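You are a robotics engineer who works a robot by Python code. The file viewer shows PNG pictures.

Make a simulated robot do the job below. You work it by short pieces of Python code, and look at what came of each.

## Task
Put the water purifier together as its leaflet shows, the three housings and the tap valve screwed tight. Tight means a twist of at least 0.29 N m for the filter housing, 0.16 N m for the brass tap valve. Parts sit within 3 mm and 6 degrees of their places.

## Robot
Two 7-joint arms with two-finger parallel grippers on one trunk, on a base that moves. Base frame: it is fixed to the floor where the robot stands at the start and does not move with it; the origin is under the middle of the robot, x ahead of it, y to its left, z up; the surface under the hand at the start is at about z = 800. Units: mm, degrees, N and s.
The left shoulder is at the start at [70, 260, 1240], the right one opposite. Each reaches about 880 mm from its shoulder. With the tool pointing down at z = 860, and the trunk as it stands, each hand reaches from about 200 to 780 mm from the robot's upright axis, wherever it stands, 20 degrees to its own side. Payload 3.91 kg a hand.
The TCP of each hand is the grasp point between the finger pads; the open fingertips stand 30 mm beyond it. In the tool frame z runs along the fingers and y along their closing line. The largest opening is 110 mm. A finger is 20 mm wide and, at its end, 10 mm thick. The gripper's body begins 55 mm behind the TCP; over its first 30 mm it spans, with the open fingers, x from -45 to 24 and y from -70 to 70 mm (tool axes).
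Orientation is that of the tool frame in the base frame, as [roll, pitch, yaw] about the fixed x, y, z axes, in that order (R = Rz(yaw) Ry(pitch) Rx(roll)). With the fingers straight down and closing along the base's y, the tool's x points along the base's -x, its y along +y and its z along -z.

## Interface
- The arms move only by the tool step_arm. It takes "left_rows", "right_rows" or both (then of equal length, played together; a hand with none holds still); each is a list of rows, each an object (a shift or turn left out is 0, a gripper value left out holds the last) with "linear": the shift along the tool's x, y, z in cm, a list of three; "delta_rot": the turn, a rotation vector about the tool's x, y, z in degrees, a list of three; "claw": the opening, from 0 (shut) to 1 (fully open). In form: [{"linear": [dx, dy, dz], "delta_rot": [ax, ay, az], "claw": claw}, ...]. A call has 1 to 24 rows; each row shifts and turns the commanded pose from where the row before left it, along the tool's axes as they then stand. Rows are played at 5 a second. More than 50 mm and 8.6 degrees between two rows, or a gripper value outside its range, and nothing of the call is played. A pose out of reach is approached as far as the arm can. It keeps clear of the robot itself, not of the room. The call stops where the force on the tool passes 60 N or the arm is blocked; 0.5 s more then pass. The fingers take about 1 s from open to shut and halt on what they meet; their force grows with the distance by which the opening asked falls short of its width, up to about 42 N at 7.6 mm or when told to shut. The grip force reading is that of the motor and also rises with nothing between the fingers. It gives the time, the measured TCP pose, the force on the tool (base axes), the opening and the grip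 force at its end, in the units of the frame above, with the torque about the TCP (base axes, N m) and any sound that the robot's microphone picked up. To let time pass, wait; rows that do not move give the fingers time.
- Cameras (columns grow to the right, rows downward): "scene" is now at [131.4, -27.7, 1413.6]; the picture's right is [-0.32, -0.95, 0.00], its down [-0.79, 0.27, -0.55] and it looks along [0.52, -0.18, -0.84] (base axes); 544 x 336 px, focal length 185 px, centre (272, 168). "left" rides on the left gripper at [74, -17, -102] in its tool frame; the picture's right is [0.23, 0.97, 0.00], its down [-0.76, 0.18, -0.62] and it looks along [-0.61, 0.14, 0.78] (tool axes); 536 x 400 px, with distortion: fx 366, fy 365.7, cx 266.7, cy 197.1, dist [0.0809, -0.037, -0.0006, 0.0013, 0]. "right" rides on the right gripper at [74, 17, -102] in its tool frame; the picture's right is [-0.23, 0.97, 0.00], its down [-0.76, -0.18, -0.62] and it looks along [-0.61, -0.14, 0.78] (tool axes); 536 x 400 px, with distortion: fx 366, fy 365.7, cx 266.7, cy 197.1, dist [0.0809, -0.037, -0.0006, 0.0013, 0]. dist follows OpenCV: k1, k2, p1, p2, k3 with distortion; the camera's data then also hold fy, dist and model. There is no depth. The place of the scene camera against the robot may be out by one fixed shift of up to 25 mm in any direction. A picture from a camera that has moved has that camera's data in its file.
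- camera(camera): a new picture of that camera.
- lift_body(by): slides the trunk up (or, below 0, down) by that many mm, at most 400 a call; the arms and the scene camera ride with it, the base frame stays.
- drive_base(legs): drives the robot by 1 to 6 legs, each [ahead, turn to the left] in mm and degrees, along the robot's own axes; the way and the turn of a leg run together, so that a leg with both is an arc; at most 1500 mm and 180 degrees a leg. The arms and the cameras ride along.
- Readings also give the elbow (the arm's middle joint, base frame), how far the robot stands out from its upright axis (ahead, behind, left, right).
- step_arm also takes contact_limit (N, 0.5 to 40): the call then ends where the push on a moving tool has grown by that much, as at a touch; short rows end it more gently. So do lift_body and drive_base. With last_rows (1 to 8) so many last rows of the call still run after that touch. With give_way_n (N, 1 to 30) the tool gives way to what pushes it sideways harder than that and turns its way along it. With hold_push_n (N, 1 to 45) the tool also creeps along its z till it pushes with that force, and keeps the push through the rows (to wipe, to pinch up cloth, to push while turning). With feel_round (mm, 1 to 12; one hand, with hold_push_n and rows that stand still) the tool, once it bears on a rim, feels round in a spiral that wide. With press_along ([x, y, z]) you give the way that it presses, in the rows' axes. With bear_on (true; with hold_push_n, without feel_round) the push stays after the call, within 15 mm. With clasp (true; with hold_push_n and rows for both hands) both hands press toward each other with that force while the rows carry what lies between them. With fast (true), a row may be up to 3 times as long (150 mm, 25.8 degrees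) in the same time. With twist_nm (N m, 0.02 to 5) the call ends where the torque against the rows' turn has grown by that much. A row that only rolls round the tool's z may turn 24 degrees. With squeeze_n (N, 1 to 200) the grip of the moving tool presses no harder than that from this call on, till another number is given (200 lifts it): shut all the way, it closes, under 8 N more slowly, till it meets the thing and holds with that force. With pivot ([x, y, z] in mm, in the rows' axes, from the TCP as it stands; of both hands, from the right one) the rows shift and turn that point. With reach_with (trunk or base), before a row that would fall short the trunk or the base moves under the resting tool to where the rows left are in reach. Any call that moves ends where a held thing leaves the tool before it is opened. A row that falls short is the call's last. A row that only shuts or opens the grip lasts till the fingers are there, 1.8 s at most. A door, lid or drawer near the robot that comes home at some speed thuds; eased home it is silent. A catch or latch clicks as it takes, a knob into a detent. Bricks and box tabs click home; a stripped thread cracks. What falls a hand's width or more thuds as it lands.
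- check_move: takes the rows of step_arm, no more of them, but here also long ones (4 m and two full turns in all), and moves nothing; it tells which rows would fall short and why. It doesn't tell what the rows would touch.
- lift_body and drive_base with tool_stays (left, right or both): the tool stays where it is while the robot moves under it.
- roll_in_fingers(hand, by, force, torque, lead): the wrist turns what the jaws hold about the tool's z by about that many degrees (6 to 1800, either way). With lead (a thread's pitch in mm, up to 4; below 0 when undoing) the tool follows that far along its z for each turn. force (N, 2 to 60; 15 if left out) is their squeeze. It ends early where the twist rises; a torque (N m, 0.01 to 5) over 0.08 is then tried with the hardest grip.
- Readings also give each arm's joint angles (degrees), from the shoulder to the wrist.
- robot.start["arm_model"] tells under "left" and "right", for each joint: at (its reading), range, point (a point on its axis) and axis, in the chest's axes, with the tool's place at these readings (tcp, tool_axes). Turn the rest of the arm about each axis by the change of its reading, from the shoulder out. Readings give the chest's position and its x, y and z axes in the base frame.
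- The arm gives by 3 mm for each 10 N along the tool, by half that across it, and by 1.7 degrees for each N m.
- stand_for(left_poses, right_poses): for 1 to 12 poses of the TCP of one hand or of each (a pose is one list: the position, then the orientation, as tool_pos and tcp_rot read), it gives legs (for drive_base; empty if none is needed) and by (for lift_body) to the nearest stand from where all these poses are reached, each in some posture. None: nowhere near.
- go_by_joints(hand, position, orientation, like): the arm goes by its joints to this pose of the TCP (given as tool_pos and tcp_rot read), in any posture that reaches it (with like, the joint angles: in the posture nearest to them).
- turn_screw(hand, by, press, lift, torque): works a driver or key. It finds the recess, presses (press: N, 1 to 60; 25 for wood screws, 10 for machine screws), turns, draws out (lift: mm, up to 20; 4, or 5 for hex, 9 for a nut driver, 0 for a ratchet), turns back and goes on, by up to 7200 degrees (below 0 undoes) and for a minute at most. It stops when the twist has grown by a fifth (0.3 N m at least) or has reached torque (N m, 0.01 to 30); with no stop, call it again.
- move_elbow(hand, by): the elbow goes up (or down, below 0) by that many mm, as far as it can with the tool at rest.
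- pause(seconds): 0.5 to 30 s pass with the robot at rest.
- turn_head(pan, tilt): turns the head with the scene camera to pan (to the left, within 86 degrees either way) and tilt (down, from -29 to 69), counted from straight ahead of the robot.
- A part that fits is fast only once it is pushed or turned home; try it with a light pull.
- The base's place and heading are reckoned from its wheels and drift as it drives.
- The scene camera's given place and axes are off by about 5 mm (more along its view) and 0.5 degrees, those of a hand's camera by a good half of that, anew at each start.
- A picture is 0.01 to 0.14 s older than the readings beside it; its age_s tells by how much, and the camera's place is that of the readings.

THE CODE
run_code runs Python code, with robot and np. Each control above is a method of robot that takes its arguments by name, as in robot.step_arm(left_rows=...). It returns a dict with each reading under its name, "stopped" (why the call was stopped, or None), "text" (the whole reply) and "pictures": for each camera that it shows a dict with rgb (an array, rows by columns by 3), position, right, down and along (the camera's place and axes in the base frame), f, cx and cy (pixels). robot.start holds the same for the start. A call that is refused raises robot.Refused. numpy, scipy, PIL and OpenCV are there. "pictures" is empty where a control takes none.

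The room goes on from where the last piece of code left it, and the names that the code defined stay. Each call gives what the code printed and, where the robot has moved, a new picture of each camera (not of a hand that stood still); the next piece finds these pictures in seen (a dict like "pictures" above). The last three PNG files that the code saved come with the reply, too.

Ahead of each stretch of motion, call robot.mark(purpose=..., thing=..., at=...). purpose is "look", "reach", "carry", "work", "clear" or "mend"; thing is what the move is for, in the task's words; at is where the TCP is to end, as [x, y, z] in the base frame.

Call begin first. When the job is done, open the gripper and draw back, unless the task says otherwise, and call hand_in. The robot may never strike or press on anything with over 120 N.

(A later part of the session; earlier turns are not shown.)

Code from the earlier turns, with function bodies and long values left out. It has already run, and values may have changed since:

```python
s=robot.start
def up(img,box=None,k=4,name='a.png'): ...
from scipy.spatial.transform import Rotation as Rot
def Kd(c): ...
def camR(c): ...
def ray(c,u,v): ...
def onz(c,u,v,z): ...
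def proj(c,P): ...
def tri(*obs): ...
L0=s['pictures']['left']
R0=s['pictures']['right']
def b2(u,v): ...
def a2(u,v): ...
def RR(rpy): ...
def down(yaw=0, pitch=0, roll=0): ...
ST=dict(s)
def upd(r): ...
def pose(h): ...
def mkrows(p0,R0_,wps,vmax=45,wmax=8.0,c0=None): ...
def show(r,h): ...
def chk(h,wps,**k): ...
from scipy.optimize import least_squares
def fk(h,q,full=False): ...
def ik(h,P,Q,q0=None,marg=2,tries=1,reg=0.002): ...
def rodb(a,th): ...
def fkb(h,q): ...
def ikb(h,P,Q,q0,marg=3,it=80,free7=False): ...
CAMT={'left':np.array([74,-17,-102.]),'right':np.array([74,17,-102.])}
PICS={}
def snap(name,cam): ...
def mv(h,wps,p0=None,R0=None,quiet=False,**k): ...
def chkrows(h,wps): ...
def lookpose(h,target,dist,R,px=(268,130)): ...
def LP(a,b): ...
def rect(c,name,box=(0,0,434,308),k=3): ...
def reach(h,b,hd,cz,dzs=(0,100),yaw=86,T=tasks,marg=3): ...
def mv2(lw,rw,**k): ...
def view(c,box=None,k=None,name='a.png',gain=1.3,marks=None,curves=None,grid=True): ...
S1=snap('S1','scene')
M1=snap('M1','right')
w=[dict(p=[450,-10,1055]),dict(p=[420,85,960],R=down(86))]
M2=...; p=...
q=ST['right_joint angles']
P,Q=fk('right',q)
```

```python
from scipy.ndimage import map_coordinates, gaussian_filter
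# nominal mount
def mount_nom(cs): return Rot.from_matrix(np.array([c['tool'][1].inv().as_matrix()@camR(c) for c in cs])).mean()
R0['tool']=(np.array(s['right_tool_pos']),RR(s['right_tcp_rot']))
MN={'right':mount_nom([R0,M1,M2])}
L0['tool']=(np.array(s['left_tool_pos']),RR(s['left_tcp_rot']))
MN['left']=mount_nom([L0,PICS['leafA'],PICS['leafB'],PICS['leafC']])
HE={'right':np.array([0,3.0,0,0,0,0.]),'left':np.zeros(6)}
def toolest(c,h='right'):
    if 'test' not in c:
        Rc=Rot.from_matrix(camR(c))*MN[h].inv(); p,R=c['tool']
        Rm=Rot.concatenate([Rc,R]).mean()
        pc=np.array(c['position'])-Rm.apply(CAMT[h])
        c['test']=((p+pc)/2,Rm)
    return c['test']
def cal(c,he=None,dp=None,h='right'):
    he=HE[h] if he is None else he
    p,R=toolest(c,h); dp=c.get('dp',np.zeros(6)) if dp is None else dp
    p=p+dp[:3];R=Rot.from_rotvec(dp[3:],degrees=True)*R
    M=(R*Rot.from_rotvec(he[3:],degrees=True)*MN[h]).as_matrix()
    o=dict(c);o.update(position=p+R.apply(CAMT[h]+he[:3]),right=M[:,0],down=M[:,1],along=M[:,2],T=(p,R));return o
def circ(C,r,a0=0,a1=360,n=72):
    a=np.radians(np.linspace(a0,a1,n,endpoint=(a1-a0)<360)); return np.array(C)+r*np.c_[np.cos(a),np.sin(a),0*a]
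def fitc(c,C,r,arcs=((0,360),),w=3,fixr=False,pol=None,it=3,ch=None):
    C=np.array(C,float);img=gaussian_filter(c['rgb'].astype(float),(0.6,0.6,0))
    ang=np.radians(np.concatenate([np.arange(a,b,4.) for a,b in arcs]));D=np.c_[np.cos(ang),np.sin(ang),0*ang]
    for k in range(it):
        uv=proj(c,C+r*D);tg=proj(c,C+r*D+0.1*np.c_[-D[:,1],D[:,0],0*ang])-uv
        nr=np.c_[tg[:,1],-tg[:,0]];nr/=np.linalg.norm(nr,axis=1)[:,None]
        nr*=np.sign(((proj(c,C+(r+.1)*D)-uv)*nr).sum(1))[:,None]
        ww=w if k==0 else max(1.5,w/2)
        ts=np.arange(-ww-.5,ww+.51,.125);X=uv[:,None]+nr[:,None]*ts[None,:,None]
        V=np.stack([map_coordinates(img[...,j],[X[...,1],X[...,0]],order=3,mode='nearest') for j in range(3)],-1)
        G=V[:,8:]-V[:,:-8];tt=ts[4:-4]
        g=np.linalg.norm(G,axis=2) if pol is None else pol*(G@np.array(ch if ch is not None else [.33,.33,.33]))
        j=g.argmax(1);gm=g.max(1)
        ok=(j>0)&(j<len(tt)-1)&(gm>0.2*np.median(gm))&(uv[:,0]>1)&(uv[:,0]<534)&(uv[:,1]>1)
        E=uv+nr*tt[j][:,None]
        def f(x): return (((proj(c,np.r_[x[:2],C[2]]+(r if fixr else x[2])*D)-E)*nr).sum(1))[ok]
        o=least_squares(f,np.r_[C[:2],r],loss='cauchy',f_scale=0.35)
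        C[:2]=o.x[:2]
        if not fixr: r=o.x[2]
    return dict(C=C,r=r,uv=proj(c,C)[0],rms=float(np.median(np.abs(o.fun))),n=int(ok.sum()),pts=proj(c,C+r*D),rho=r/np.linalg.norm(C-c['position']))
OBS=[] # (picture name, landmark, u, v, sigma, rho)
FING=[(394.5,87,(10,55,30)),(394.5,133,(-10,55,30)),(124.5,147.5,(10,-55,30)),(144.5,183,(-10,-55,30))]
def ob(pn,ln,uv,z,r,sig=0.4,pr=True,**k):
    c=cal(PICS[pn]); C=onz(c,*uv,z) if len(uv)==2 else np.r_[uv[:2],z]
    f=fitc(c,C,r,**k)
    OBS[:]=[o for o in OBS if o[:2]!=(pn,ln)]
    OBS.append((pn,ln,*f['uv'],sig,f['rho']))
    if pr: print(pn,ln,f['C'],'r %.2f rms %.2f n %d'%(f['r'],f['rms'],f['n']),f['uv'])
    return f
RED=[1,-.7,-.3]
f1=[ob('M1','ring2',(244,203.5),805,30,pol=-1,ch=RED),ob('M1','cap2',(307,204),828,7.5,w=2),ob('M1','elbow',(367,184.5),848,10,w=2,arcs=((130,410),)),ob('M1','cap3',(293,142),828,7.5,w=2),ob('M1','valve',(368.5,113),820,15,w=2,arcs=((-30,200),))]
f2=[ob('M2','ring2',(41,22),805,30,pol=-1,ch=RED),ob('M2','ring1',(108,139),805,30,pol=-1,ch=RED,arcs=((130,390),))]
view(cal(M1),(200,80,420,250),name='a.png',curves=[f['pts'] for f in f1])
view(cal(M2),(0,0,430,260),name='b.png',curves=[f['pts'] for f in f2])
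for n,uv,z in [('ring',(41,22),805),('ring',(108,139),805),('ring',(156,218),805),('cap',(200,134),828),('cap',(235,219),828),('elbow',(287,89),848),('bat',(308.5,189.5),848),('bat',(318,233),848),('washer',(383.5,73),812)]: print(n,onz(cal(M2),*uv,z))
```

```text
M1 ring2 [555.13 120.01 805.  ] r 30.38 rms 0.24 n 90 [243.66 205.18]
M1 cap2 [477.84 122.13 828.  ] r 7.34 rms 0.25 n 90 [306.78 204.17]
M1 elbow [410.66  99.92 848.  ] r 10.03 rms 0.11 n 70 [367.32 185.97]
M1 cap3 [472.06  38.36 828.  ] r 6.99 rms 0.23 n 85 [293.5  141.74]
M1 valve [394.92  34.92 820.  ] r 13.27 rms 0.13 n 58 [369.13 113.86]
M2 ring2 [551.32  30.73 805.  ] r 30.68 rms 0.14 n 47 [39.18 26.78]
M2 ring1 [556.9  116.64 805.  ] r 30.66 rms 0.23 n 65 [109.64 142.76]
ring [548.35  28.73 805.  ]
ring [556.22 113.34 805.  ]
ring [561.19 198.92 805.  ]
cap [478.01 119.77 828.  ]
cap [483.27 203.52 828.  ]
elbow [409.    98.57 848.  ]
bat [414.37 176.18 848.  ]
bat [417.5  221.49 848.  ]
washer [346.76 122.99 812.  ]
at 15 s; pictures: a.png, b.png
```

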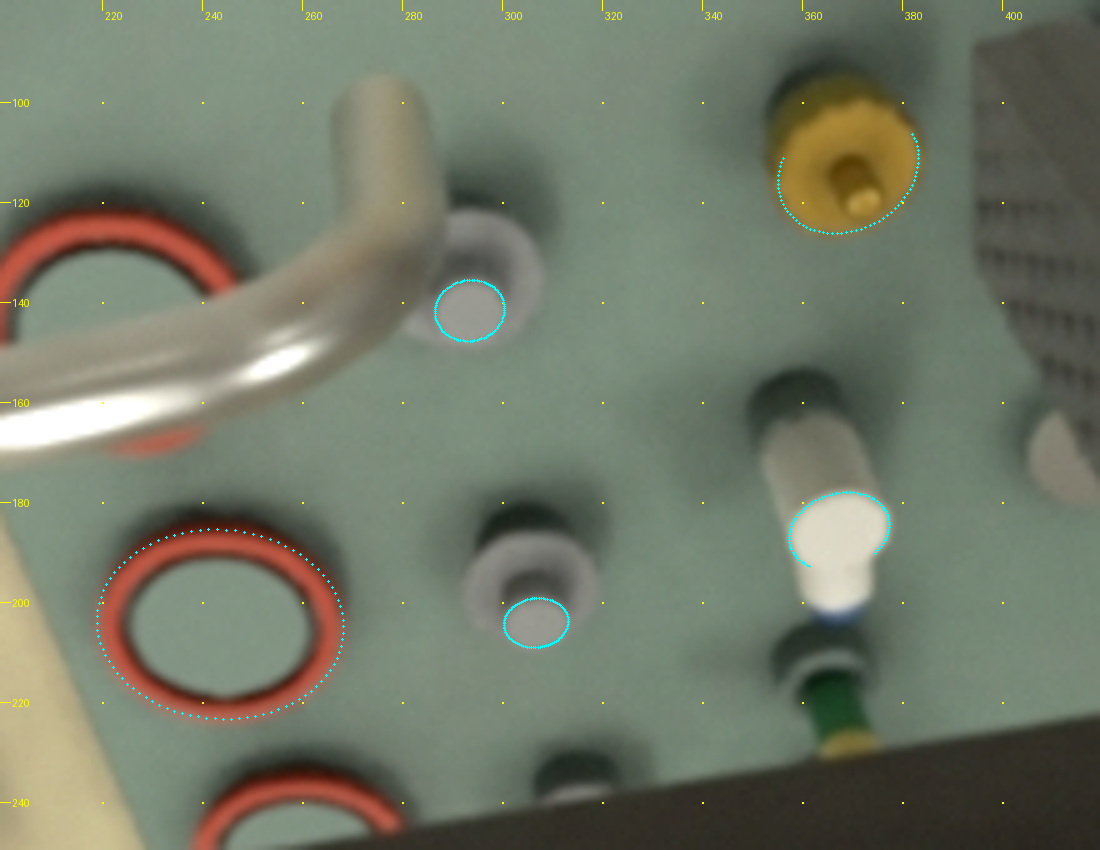

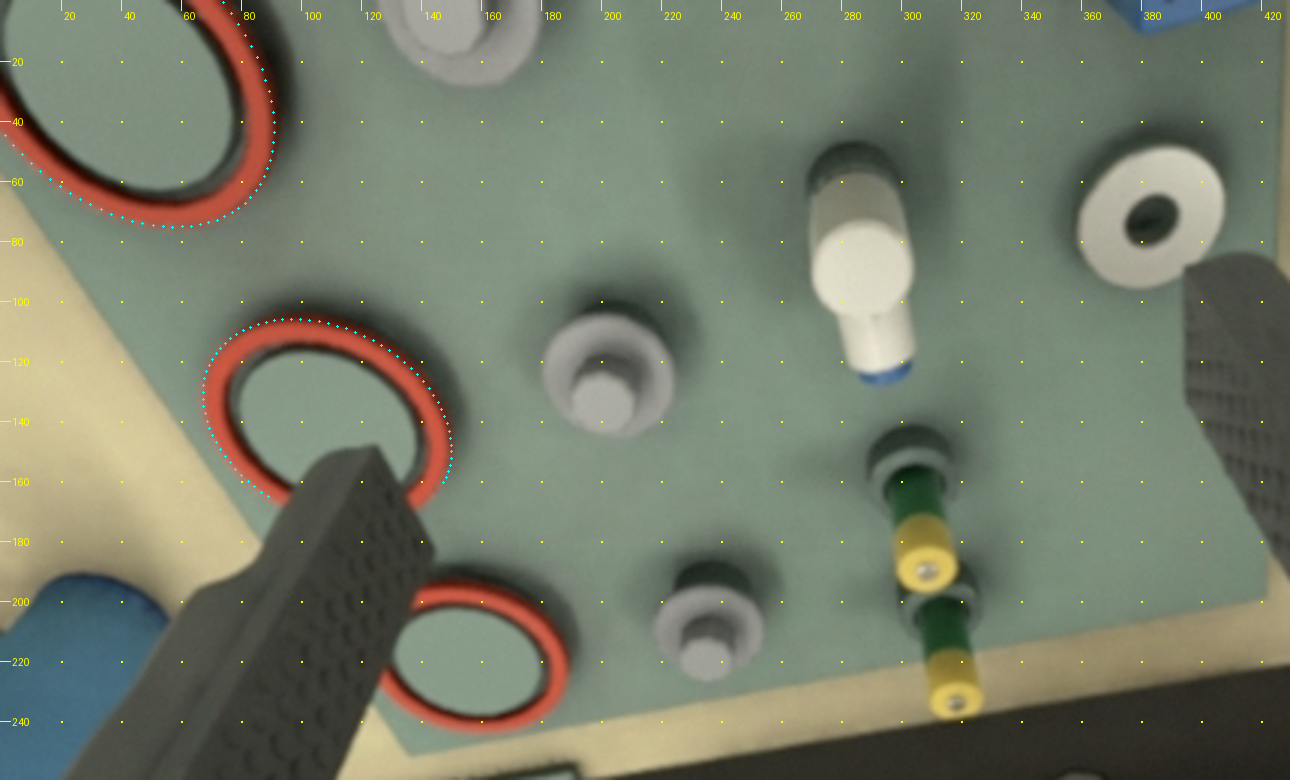

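```python
OBS[:]=[o for o in OBS if o[0]!='M2']
f2=[ob('M2','ring3',(39,27),805,30.6,pol=-1,ch=RED),ob('M2','ring2',(109.6,142.8),805,30.6,pol=-1,ch=RED,arcs=((130,390),)),ob('M2','ring1',(157,220),805,30.6,pol=-1,ch=RED,arcs=((60,350),)),
 ob('M2','cap2',(200,134),828,7.3,w=2,pol=-1),ob('M2','cap1',(235,219),828,7.3,w=2,pol=-1),ob('M2','elbow',(287,89),848,10,w=2,arcs=((130,410),),pol=-1),
 ob('M2','bat2',(308.5,189.5),848,7,w=2,pol=-1),ob('M2','bat1',(318,233),848,7,w=2,pol=-1),ob('M2','washer',(383.5,73),812,18,w=2,pol=-1)]
f1=[ob('M1','ring3',(224,146),805,30.6,pol=-1,ch=RED,arcs=((225,385),(85,105))),ob('M1','cap2',(307,204),828,7.3,w=2,pol=-1)]
LM={}
def ba(pr=True,fix=None):
    pn=sorted({o[0] for o in OBS}); cnt={}
    for o in OBS: cnt[o[1]]=cnt.get(o[1],0)+1
    ln=[l for l in cnt if cnt[l]>1]
    x0=[HE['right']]+[PICS[p].get('dp',np.zeros(6)) for p in pn]
    for l in ln:
        if l not in LM: LM[l]=tri(*[(cal(PICS[o[0]]),o[2],o[3]) for o in OBS if o[1]==l])[0]
    x0=np.concatenate(x0+[LM[l] for l in ln]);npn=len(pn)
    idx={p:[o for o in OBS if o[0]==p and o[1] in ln] for p in pn}
    def f(x):
        he=x[:6];res=[he[:3]/2.5,he[3:]/0.3];L=x[6+6*npn:].reshape(-1,3)
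        for i,p in enumerate(pn):
            dp=x[6+6*i:12+6*i];res+=[dp[:3]/0.5,dp[3:]/0.1]
            if not idx[p]: continue
            c=cal(PICS[p],he,dp)
            uv=proj(c,[L[ln.index(o[1])] for o in idx[p]])
            res.append(((uv-np.array([o[2:4] for o in idx[p]]))/np.array([o[4] for o in idx[p]])[:,None]).ravel())
        c=cal(PICS[pn[0]],he,np.zeros(6));p,R=c['T']
        res.append(((proj(c,p+R.apply([g[2] for g in FING]))-np.array([g[:2] for g in FING]))/1.2).ravel())
        return np.concatenate(res)
    o=least_squares(f,x0,loss='soft_l1',f_scale=2)
    x=o.x;HE['right']=x[:6]
    for i,p in enumerate(pn): PICS[p]['dp']=x[6+6*i:12+6*i]
    for j,l in enumerate(ln): LM[l]=x[6+6*npn+3*j:9+6*npn+3*j]
    sd=np.sqrt(np.diag(np.linalg.inv(o.jac.T@o.jac)))
    print('HE',x[:6],'sd',sd[:6],'cost',round(o.cost,1),'finger res',o.fun[-2*len(FING):]*1.2)
    if pr:
        for j,l in enumerate(ln):
            if pr is True or l in pr:
                oo=[o_ for o_ in OBS if o_[1]==l]
                print(l,LM[l],'sd',sd[6+6*npn+3*j:9+6*npn+3*j],'r',[round(o_[5]*np.linalg.norm(LM[l]-cal(PICS[o_[0]])['position']),1) if o_[5] else None for o_ in oo],'res',[round(float(np.linalg.norm(proj(cal(PICS[o_[0]]),LM[l])[0]-o_[2:4])),1) for o_ in oo])
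ba()
view(cal(M2),(170,30,430,250),name='b.png',curves=[f['pts'] for f in f2])
```

```text
M2 ring3 [551.32  30.7  805.  ] r 30.70 rms 0.13 n 47 [39.15 26.72]
M2 ring2 [556.89 116.62 805.  ] r 30.65 rms 0.25 n 65 [109.65 142.73]
M2 ring1 [563.18 201.65 805.  ] r 30.73 rms 0.22 n 53 [155.48 220.56]
M2 cap2 [477.4  119.46 828.  ] r 7.22 rms 0.30 n 79 [200.61 133.41]
M2 cap1 [483.43 204.11 828.  ] r 7.79 rms 0.25 n 90 [235.07 219.53]
M2 elbow [409.16  99.13 848.  ] r 10.04 rms 0.11 n 64 [286.98  89.94]
M2 bat2 [414.29 176.17 848.  ] r 6.96 rms 0.13 n 90 [308.6  189.47]
M2 bat1 [417.28 221.98 848.  ] r 6.86 rms 0.13 n 90 [318.4  233.35]
M2 washer [346.52 123.22 812.  ] r 18.34 rms 0.00 n 1 [383.91  73.22]
M1 ring3 [549.14  36.18 805.  ] r 30.46 rms 0.12 n 37 [223.46 147.6 ]
M1 cap2 [477.85 122.12 828.  ] r 7.34 rms 0.25 n 90 [306.77 204.16]
HE [-0.26  3.27 -2.21 -0.33  0.02 -0.13] sd [0.68 0.83 0.7  0.28 0.24 0.19] cost 3.9 finger res [-0.04  0.08  0.36  0.67 -0.5  -1.51  0.48  0.7 ]
ring2 [548.99 113.29 816.06] sd [1.68 1.43 2.58] r [np.float64(29.6), np.float64(29.5)] res [0.2, 0.1]
elbow [407.7   99.11 851.3 ] sd [0.77 1.57 3.25] r [np.float64(10.0), np.float64(10.0)] res [0.1, 0.1]
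ring3 [542.69  30.54 818.04] sd [1.36 1.01 2.04] r [np.float64(29.3), np.float64(29.5)] res [0.0, 0.0]
cap2 [473.91 117.45 835.51] sd [1.25 1.58 2.96] r [np.float64(7.0), np.float64(7.2)] res [0.2, 0.2]
at 15 s; pictures: b.png
```

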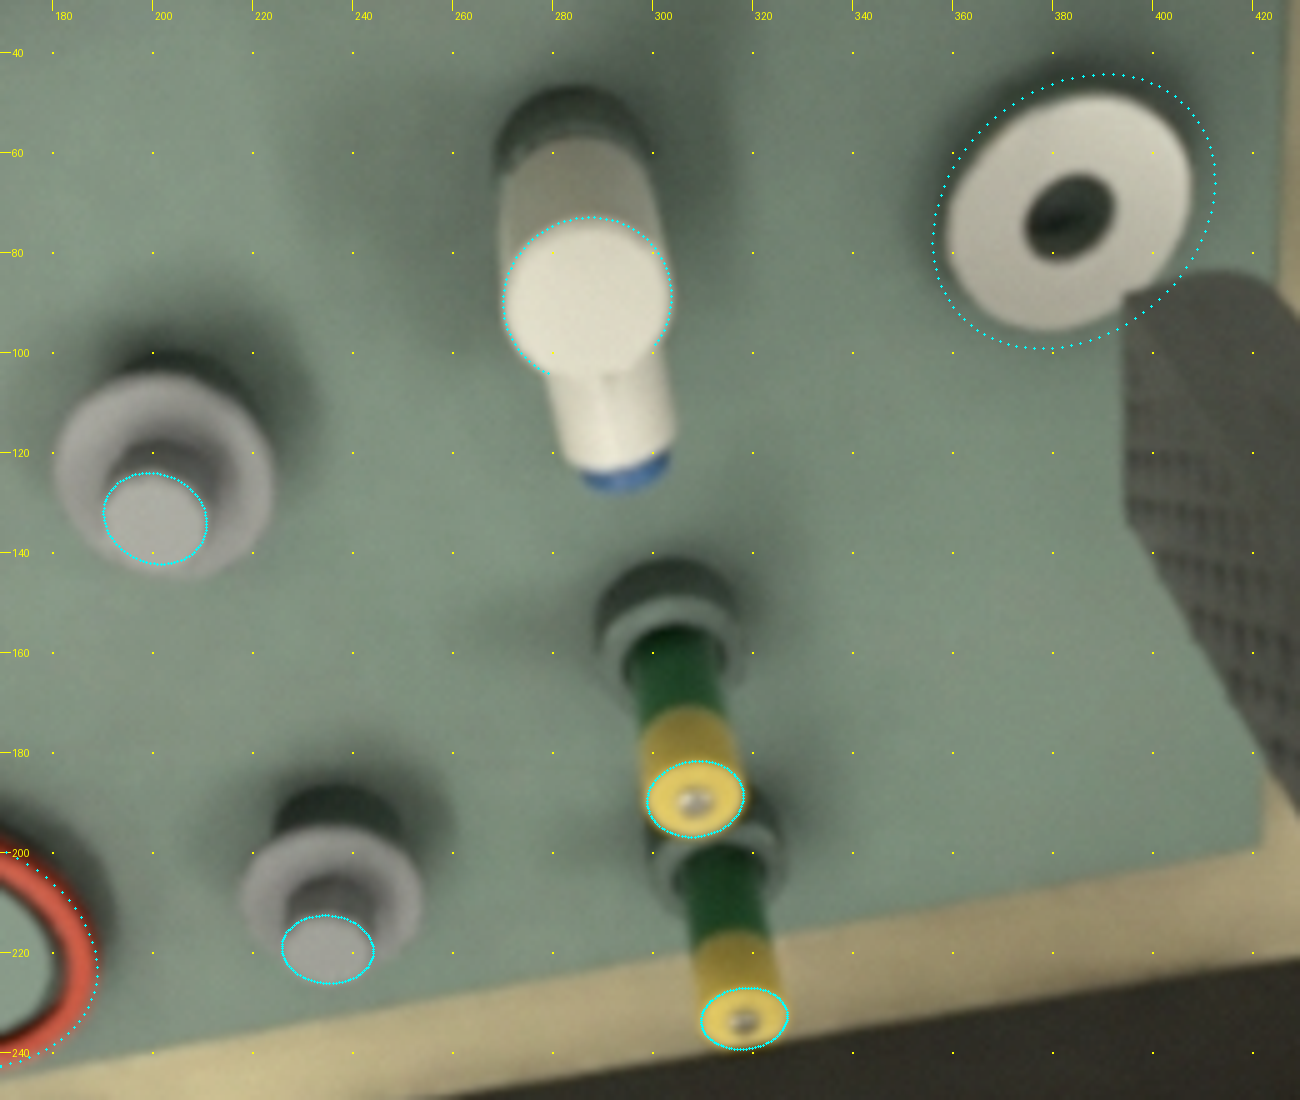

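```python
c=cal(M2)
a=onz(c,290.2,101.5,843);b=onz(c,294,118.5,843);e=onz(c,294,125,843);print(a,b,e,np.degrees(np.arctan2(*(b-a)[1::-1])),np.degrees(np.arctan2(*(e-LM['elbow'])[1::-1])))
def now(h='right'):
    # best estimate of the present tool pose: reading and camera data averaged
    c=snap('_tmp',h); p,R=toolest(c,h); del PICS['_tmp']; return p,R
def go(wps,h='right',**k):
    p,R=now(h); return mv(h,wps,p0=p,R0=R,**k)
r=go([dict(p=[407.7,99.1,897],R=down(86),c=56)])
M3=snap('M3','right')
f=[ob('M3','elbow',LM['elbow'],851.3,10,w=4,arcs=((130,410),),pol=-1)]
view(cal(M3),(150,0,430,260),name='a.png',curves=[g['pts'] for g in f])
```

```text
[408.23 110.37 843.  ] [408.9  122.39 843.  ] [410.08 126.9  843.  ] 86.7940506969427 85.0884918258198
t 15.9 stop: None | right pos [408.7, 103.1, 897.0] rot [-179.9, -0.2, -94.0] F [0.5, -0.5, 0.2] M [0.02, 0.01, 0.01] open 56.4 gf 0.1 J [88.6, 2.3, -119.1, 103.9, -62.0, -8.1, 124.3]
M3 elbow [408.61  99.19 851.3 ] r 9.97 rms 0.13 n 58 [256.03 116.57]
at 16 s; pictures: scene, right, a.png
```

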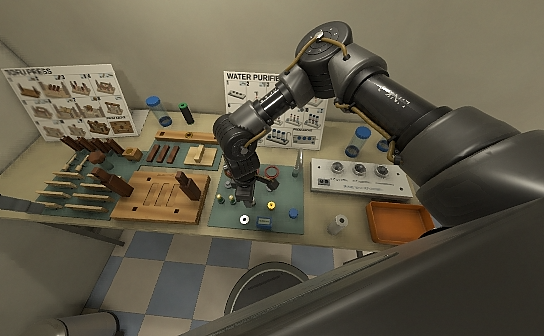

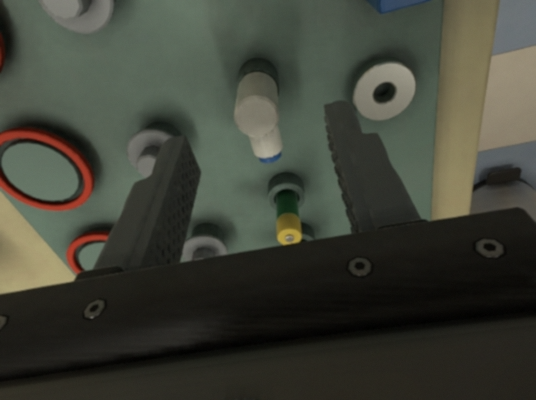

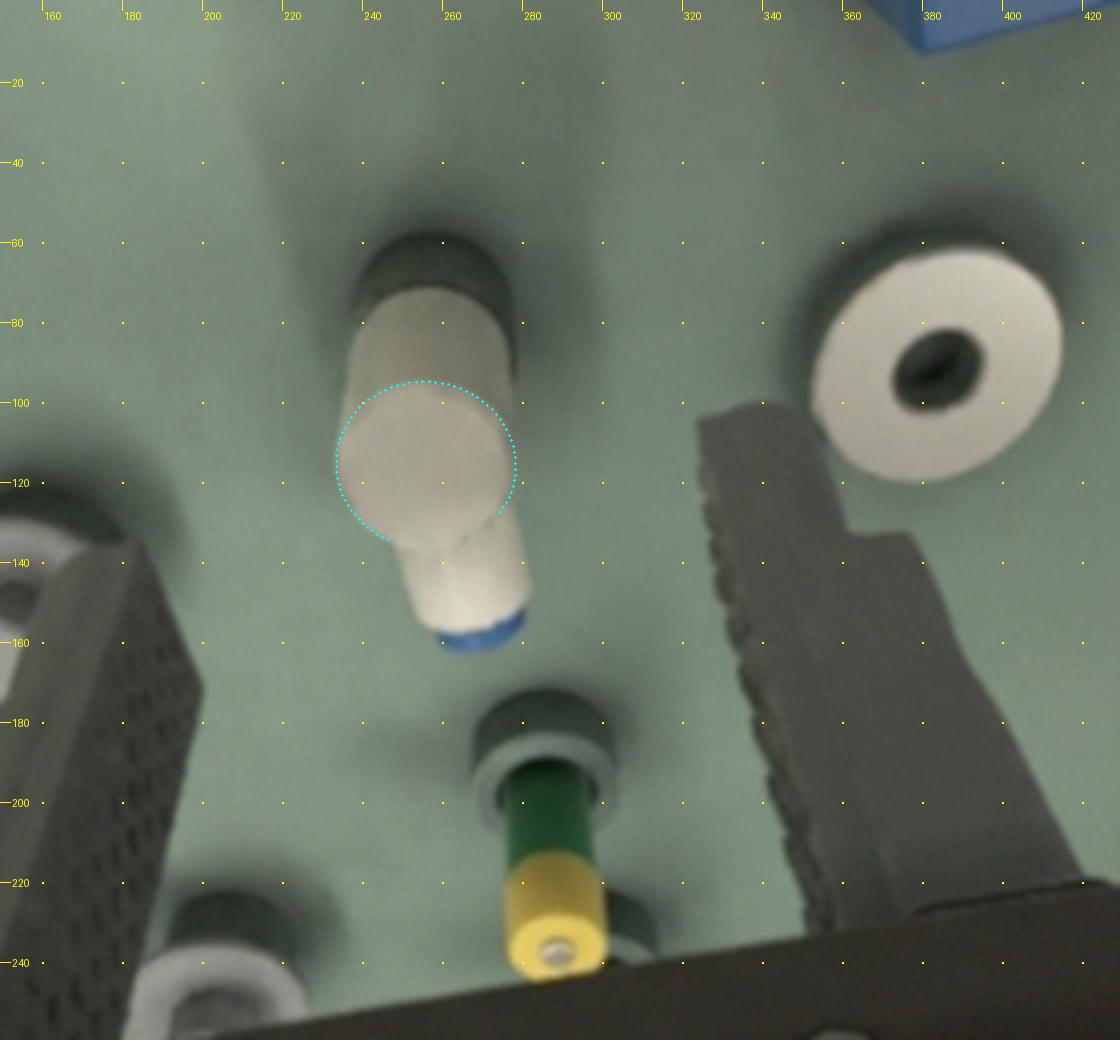

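```python
f=[ob('M3','bat2',(288.5,237),850,7,w=3,pol=-1,arcs=((130,410),)),ob('M3','washer',(383.5,91),818,16,w=3,pol=-1,arcs=((30,350),)),ob('M2','washer',(383.5,73),818,16,w=3,pol=-1,arcs=((120,440),)),ob('M3','ring2',LM['ring2'],816,29.5,pol=-1,ch=RED)]
ba()
print(M3['tool'][0],M3['test'][0],cal(M3)['T'][0],cal(M3)['T'][1].as_euler('xyz',degrees=True))
q=ST['right_joint angles'];P,Q=fk('right',q);print(np.array(ST['chest axes']).T@P+ST['chest position'],ST['chest position'])
c=cal(M3);E=LM['elbow']
noz=lambda yaw,z,r,L:[proj(c,[[E[0]+t*np.cos(np.radians(yaw))-sg*r*np.sin(np.radians(yaw)),E[1]+t*np.sin(np.radians(yaw))+sg*r*np.cos(np.radians(yaw)),z] for t in np.arange(8,L,1.)]) for sg in(-1,1)]
view(c,(200,40,330,200),name='a.png',curves=noz(86,E[2]-9,7.5,27)+[proj(c,circ([E[0],E[1],z],10,180,360,30)) for z in (E[2],E[2]-34,803)])
```

```text
M3 bat2 [414.14 177.27 850.  ] r 6.97 rms 0.11 n 70 [289.01 237.1 ]
M3 washer [347.39 121.47 818.  ] r 15.37 rms 0.25 n 80 [383.38  92.6 ]
M2 washer [346.   121.71 818.  ] r 15.41 rms 0.23 n 80 [383.15  73.07]
M3 ring2 [550.65 113.37 816.  ] r 29.18 rms 0.14 n 67 [ 39.89 173.45]
HE [-0.23  3.72 -2.07 -0.19 -0.01 -0.07] sd [0.6  0.7  0.67 0.23 0.2  0.18] cost 5.3 finger res [-0.05  0.09  0.4   0.71 -0.52 -1.53  0.5   0.64]
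ring2 [549.39 112.81 817.23] sd [1.33 1.01 1.76] r [np.float64(29.5), np.float64(29.4), np.float64(29.0)] res [0.2, 0.1, 0.1]
elbow [408.3   99.24 851.16] sd [0.6  1.22 2.56] r [np.float64(10.0), np.float64(10.0), np.float64(10.0)] res [0.1, 0.1, 0.1]
ring3 [543.17  30.39 818.73] sd [1.15 0.83 1.66] r [np.float64(29.3), np.float64(29.4)] res [0.0, 0.0]
cap2 [474.53 117.24 836.04] sd [1.07 1.33 2.47] r [np.float64(7.0), np.float64(7.2)] res [0.1, 0.2]
bat2 [413.26 174.61 852.77] sd [0.77 2.62 3.03] r [np.float64(6.9), np.float64(6.8)] res [0.0, 0.0]
washer [346.23 123.57 813.85] sd [ 2.26  5.47 11.41] r [np.float64(15.7), np.float64(15.7)] res [0.2, 0.2]
[408.7 103.1 897. ] [408.35 102.35 897.43] [408.01 102.33 897.45] [-179.96   -0.13  -93.95]
[408.41 101.16 898.32] [0.6, -0.0, 1302.1]
at 16 s; pictures: a.png
```

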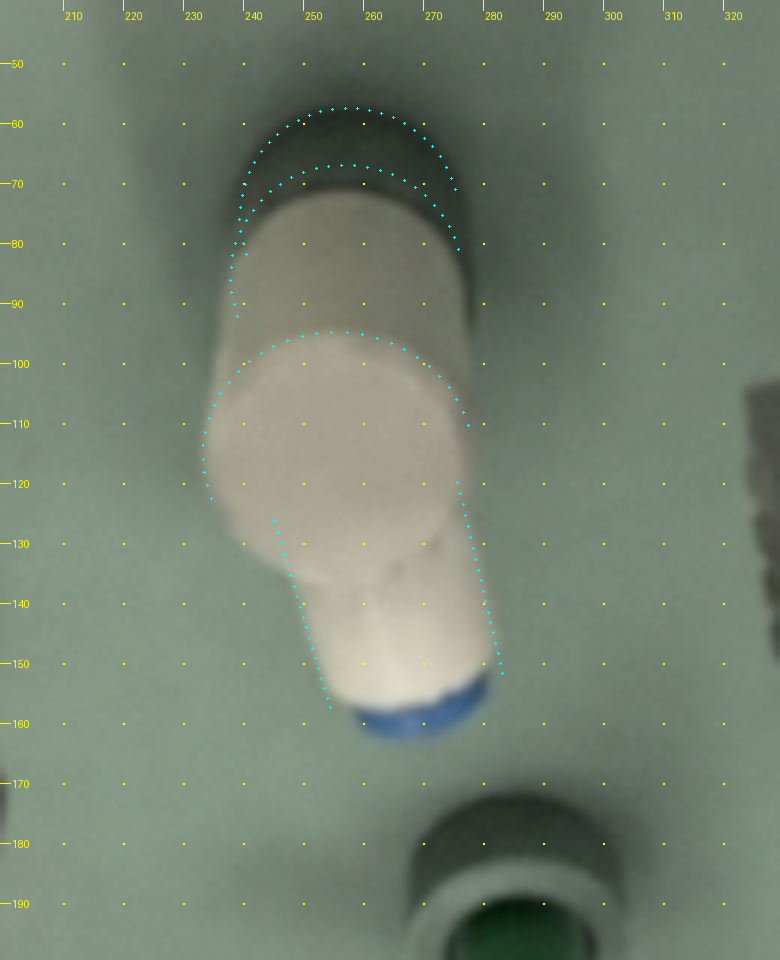

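```python
E=LM['elbow'].copy()
r=go([dict(p=[E[0],E[1],859],R=down(86),c=40,v=20),dict(c=0,n=1)])
G1=snap('G1','right');print(cal(G1)['T'][0]); print(r['text'][-300:])
view(cal(G1),(170,60,350,260),name='a.png')
```

```text
t 17.4 stop: None | right pos [408.2, 97.1, 859.6] rot [-180.0, -0.2, -94.0] F [-0.2, 0.1, 0.0] M [-0.01, 0.02, 0.02] open 18.7 gf 42.1 J [84.8, 1.8, -122.3, 100.1, -58.9, -10.4, 121.2]
[408.1   97.29 859.81]
f: [60.0, -300.0]
trunk travel left (down, up): [-810.0, 130.0]
robot x, y, heading: [3.3, -3.3, 20.6]
stands out: [509.0, 284.0, 674.0, 331.0]
chest position: [-0.7, 1.0, 1300.7]
chest axes: [[0.9378, 0.3472, -0.0001], [-0.3472, 0.9378, -0.0001], [0.0001, 0.0001, 1.0]]
head pan, tilt: [-18.8, 56.9]
at 17 s; pictures: scene, right, a.png
```

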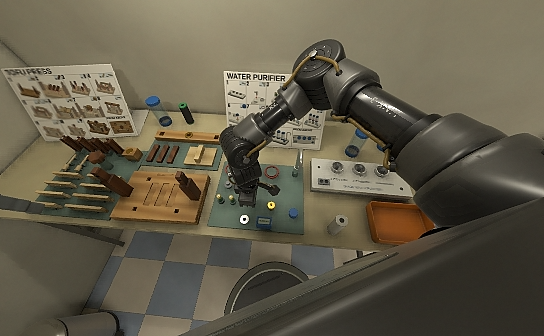

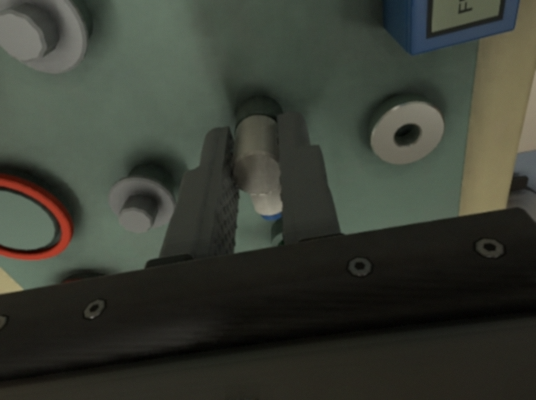

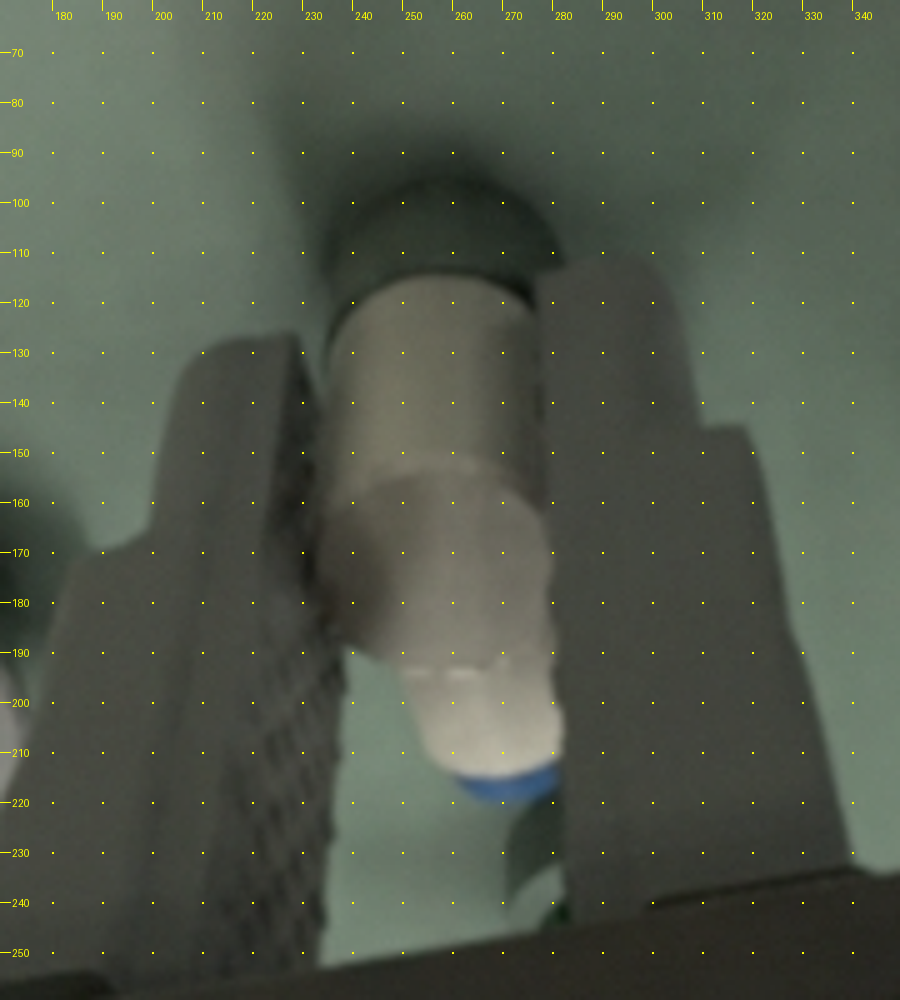

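```python
CMD={'right':(np.array([408.6,97.25,859.4]),down(86))}
def go(wps,h='right',check=True,trust=0.35,**k):
    p,R=CMD[h]
    rows=mkrows(p,R,wps,k.pop('vmax',45),k.pop('wmax',8))
    if check:
        rr=rows if len(rows)<=24 else mkrows(p,R,[dict(w,n=1) for w in wps])
        t=robot.check_move(**{h+'_rows':rr})['text']
        if not t.startswith('every'): print('NOT MOVED:',t); return None
    r=mv(h,wps,p0=p,R0=R,**k)
    for w in wps:
        if w.get('p') is not None: p=np.array(w['p'],float)
        if w.get('R') is not None: R=w['R']
    pm,Rm=now(h)
    if r['stopped'] or any(x in k for x in('hold_push_n','give_way_n')): CMD[h]=(pm,Rm)
    else:
        CMD[h]=(p+trust*(pm-p),R*Rot.from_rotvec(trust*(R.inv()*Rm).as_rotvec()))
        print('   err',pm-p,(Rm*R.inv()).as_rotvec(degrees=True))
    extra=[l for l in r['text'].split('\n') if not l.startswith(('time_s','left_','right_','trunk','robot x','stands','chest','head','left joints','right joints'))]
    if extra: print('   ',extra)
    return r
robot.mark(purpose='carry',thing='elbow fitting',at=[570,-168,870])
r=go([dict(p=[408.6,97.25,890],v=16),dict(p=[408,60,955]),dict(p=[408,-20,975]),dict(p=[412,-110,975]),dict(p=[485,-215,965])])
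if r:
    B1=snap('B1','right');view(cal(B1),(0,0,536,270),k=3)
```

```text
t 21.1 stop: None | right pos [481.0, -214.0, 964.6] rot [180.0, 0.1, -94.0] F [0.2, -0.6, -0.3] M [-0.01, 0.01, 0.0] open 18.6 gf 42.1 J [100.7, 57.6, -123.3, 129.0, -67.2, -10.3, 91.9]
   err [-4.58  1.2  -0.52] [0.13 0.01 0.05]
at 21 s; pictures: scene, right, a.png
```

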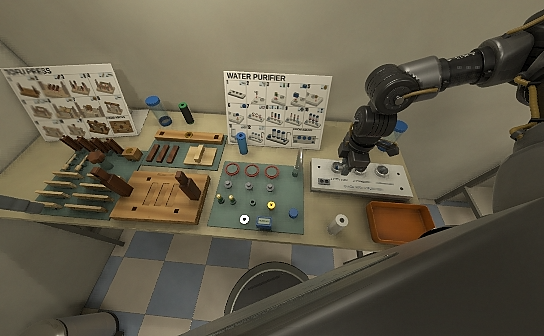

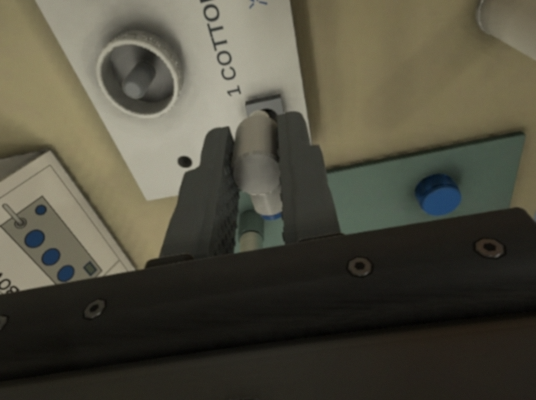

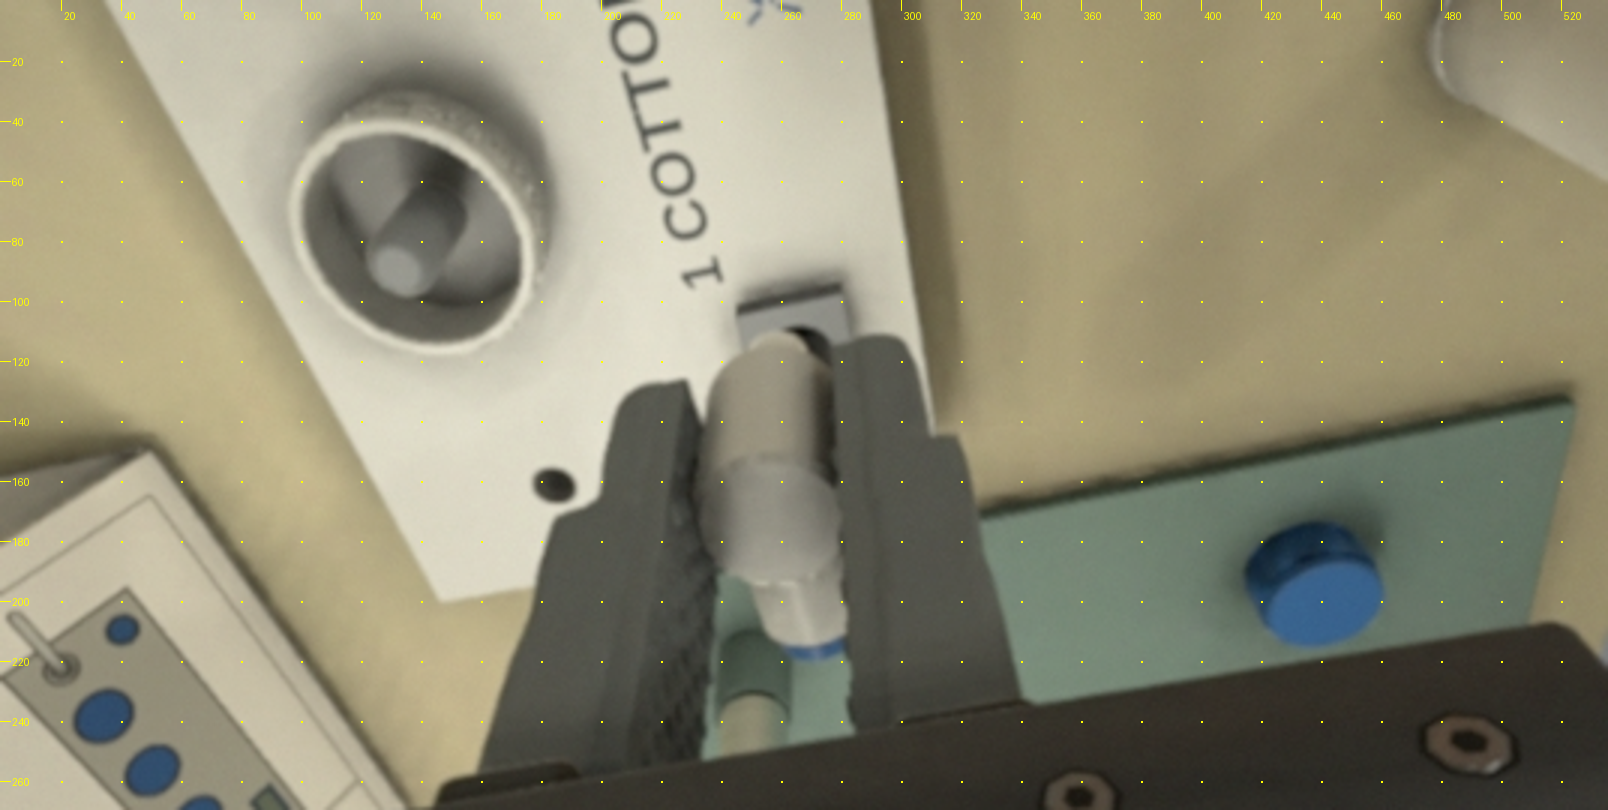

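```python
f=[ob('B1','hole_e',(184,161),830,5,w=2,pol=1),ob('B1','neck1',(137,78),845,25,w=2,pol=-1),ob('B1','pin1',(131,89.5),855,5,w=2,pol=-1),ob('B1','knob',(439,200),825,15,w=2,pol=-1,ch=[-.5,0,1],arcs=((0,200),))]
view(cal(B1),(80,20,300,210),name='a.png',curves=[g['pts'] for g in f])
for n,a,b in [('hole',(318.3,166.5),(184,161)),('neck1',(337,166.7),(137,78)),('corner',(317.2,158.2),(146.5,200))]:
    print(n,tri((S1,*a),(cal(B1),*b)))
print([onz(cal(B1),*uv,830) for uv in [(146.5,200),(34,0),(290,0),(310,140)]])
```

```text
B1 hole_e [ 560.4  -156.28  830.  ] r 5.29 rms 0.01 n 90 [184.32 161.54]
B1 neck1 [ 555.68 -226.18  845.  ] r 24.21 rms 0.25 n 90 [137.65  81.35]
B1 pin1 [ 557.25 -225.21  855.  ] r 4.88 rms 0.25 n 82 [131.64  90.02]
B1 knob [371.77 -51.01 825.  ] r 15.07 rms 0.13 n 50 [441.16 202.12]
hole (array([ 558.34, -160.51,  838.17]), [1.5, 1.5])
neck1 (array([ 550.37, -230.75,  854.62]), [0.3, 0.3])
corner (array([ 584.18, -153.12,  863.99]), [0.6, 0.6])
[array([ 606.58, -130.65,  830.  ]), array([ 594.26, -280.09,  830.  ]), array([ 454.69, -238.61,  830.  ]), array([ 463.64, -146.12,  830.  ])]
at 21 s; pictures: a.png
```

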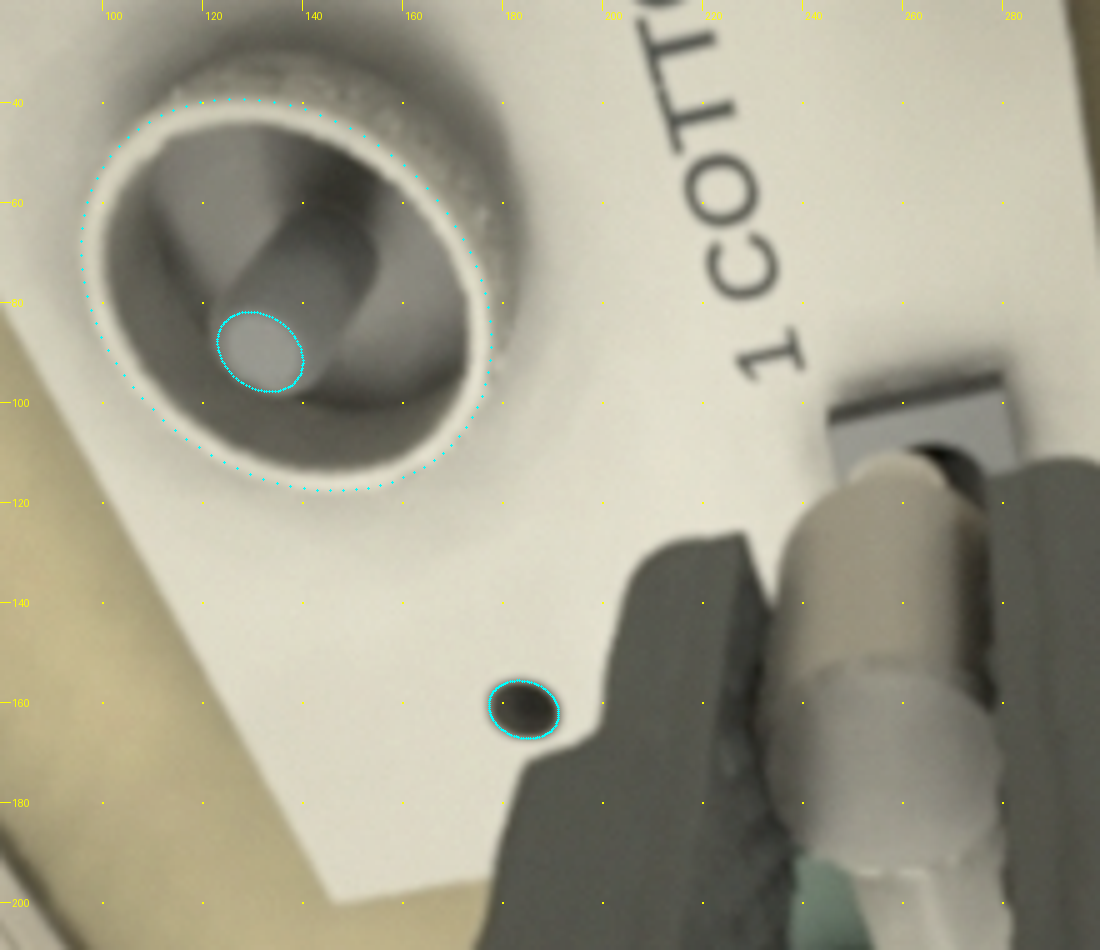

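```python
r=go([dict(p=[548,-170,930],R=down(85)),dict(p=[557,-164,920],n=1)])
B2=snap('B2','right');print(cal(B2)['T'][0]);view(cal(B2),(130,0,460,250),k=4)
```

```text
t 22.3 stop: None | right pos [556.5, -164.7, 921.3] rot [-179.9, -0.1, -95.0] F [0.4, 1.2, 0.1] M [0.03, -0.02, 0.01] open 18.6 gf 41.9 J [93.1, 46.5, -121.5, 107.4, -61.3, -6.6, 84.0]
   err [-0.18 -1.33  1.92] [-0.07 -0.08  0.08]
[ 556.82 -165.33  921.92]
at 22 s; pictures: scene, right, a.png
```

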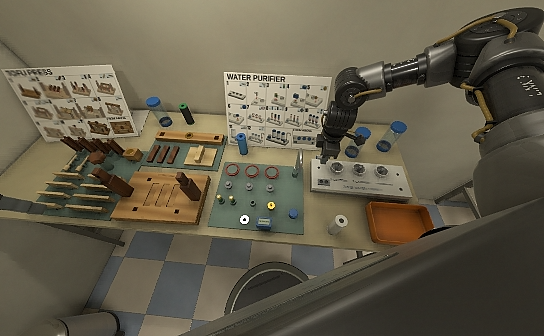

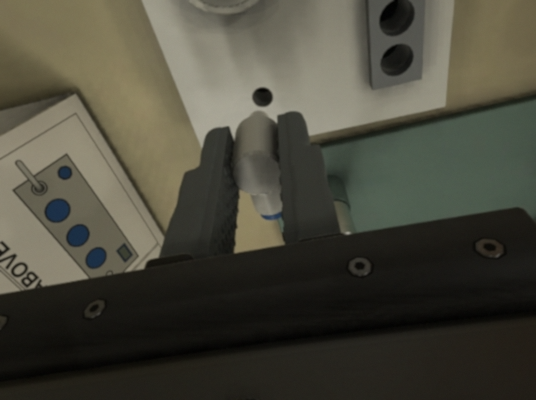

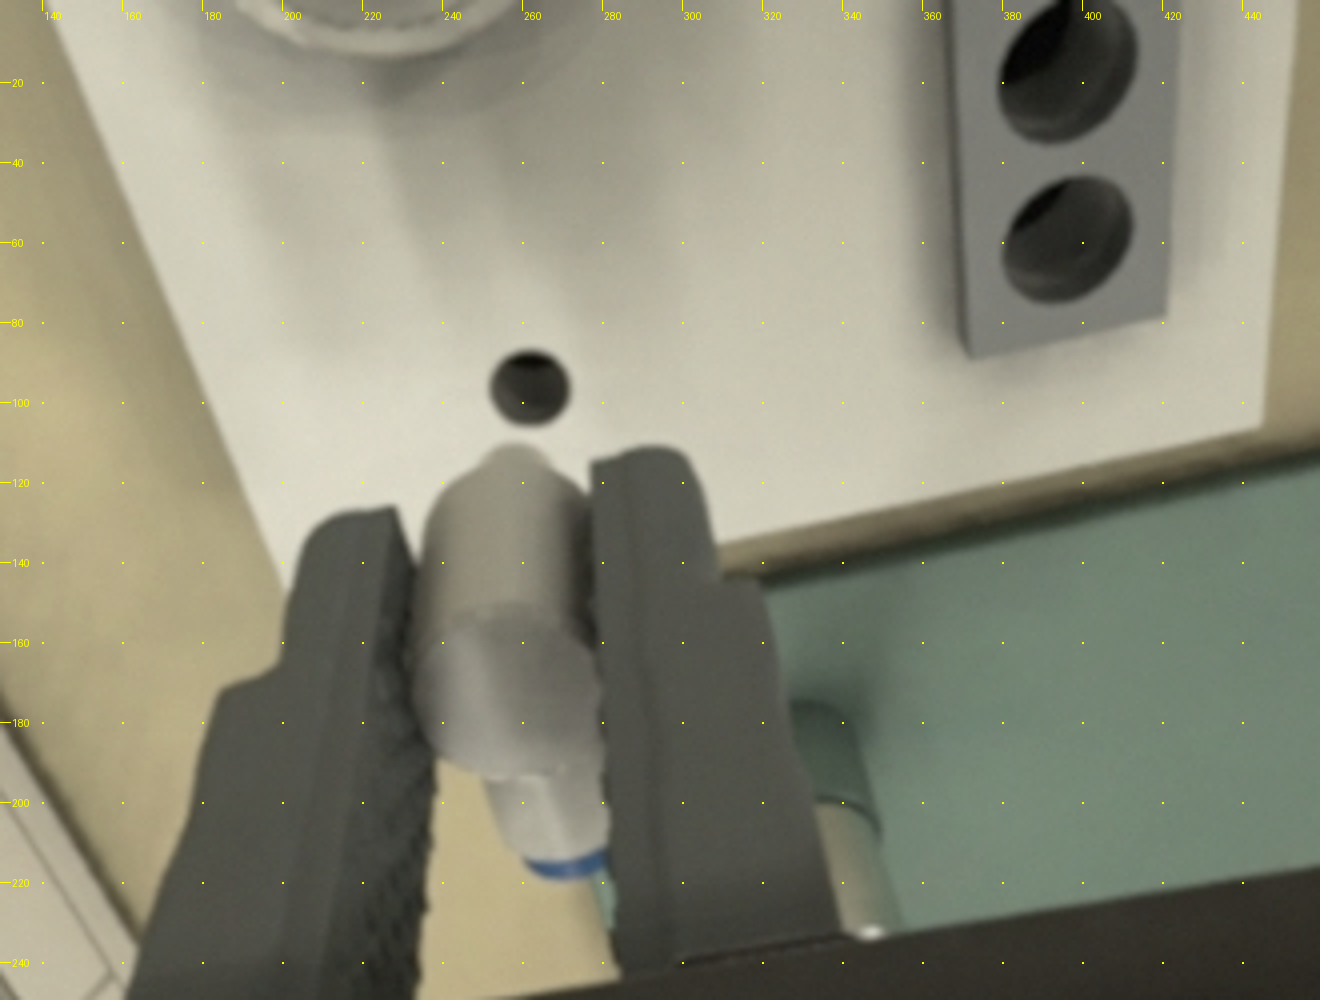

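```python
f=[ob('B2','hole_e',(262,96),840,5,w=3,pol=1),ob('B2','well1',(396,59),845,7.8,w=3,pol=1),ob('B2','well2',(396,16),845,7.8,w=3,pol=1)]
def pt(pn,ln,u,v,sig=0.8):
    OBS[:]=[o for o in OBS if o[:2]!=(pn,ln)];OBS.append((pn,ln,u,v,sig,None))
def intool(c,P):
    p,R=c['T'];return R.inv().apply(np.array(P)-p)
ba(pr=['hole_e'])
c=cal(B2);p,R=c['T']
top=p+R.apply([-1.9,0,8.6])
g=fitc(c,top,10,arcs=((30,60),(115,215)),fixr=True,w=3)
g2=fitc(c,p+R.apply([-1.9,0,36.6]),10,arcs=((200,230),(300,335)),fixr=True,w=3)
print(intool(c,g['C']),g['rms'],intool(c,g2['C']),g2['rms'])
cs=[proj(c,circ(p+R.apply([-1.9,0,z]),rr,n=60)) for z,rr in[(8.6,10),(36.6,10),(52,4.8)]]
view(c,(215,75,305,225),curves=cs+[f[0]['pts']],gain=1.6)
```

```text
B2 hole_e [ 556.81 -161.74  840.  ] r 5.25 rms 0.02 n 90 [262.04  96.92]
B2 well1 [ 489.17 -160.74  845.  ] r 7.44 rms 0.12 n 90 [396.35  59.98]
B2 well2 [ 487.55 -179.54  845.  ] r 7.46 rms 0.12 n 75 [396.34  17.62]
HE [-0.29  3.76 -2.09 -0.19  0.01 -0.05] sd [0.59 0.69 0.67 0.23 0.19 0.17] cost 5.3 finger res [-0.08  0.05  0.4   0.67 -0.51 -1.47  0.52  0.7 ]
hole_e [ 557.12 -160.62  837.49] sd [0.91 1.5  3.16] r [np.float64(5.1), np.float64(5.3)] res [0.0, 0.0]
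[-1.03 -1.14  8.6 ] 0.20710260426396396 [-1.75 -0.45 36.6 ] 0.12377847504048967
at 22 s; pictures: a.png
```

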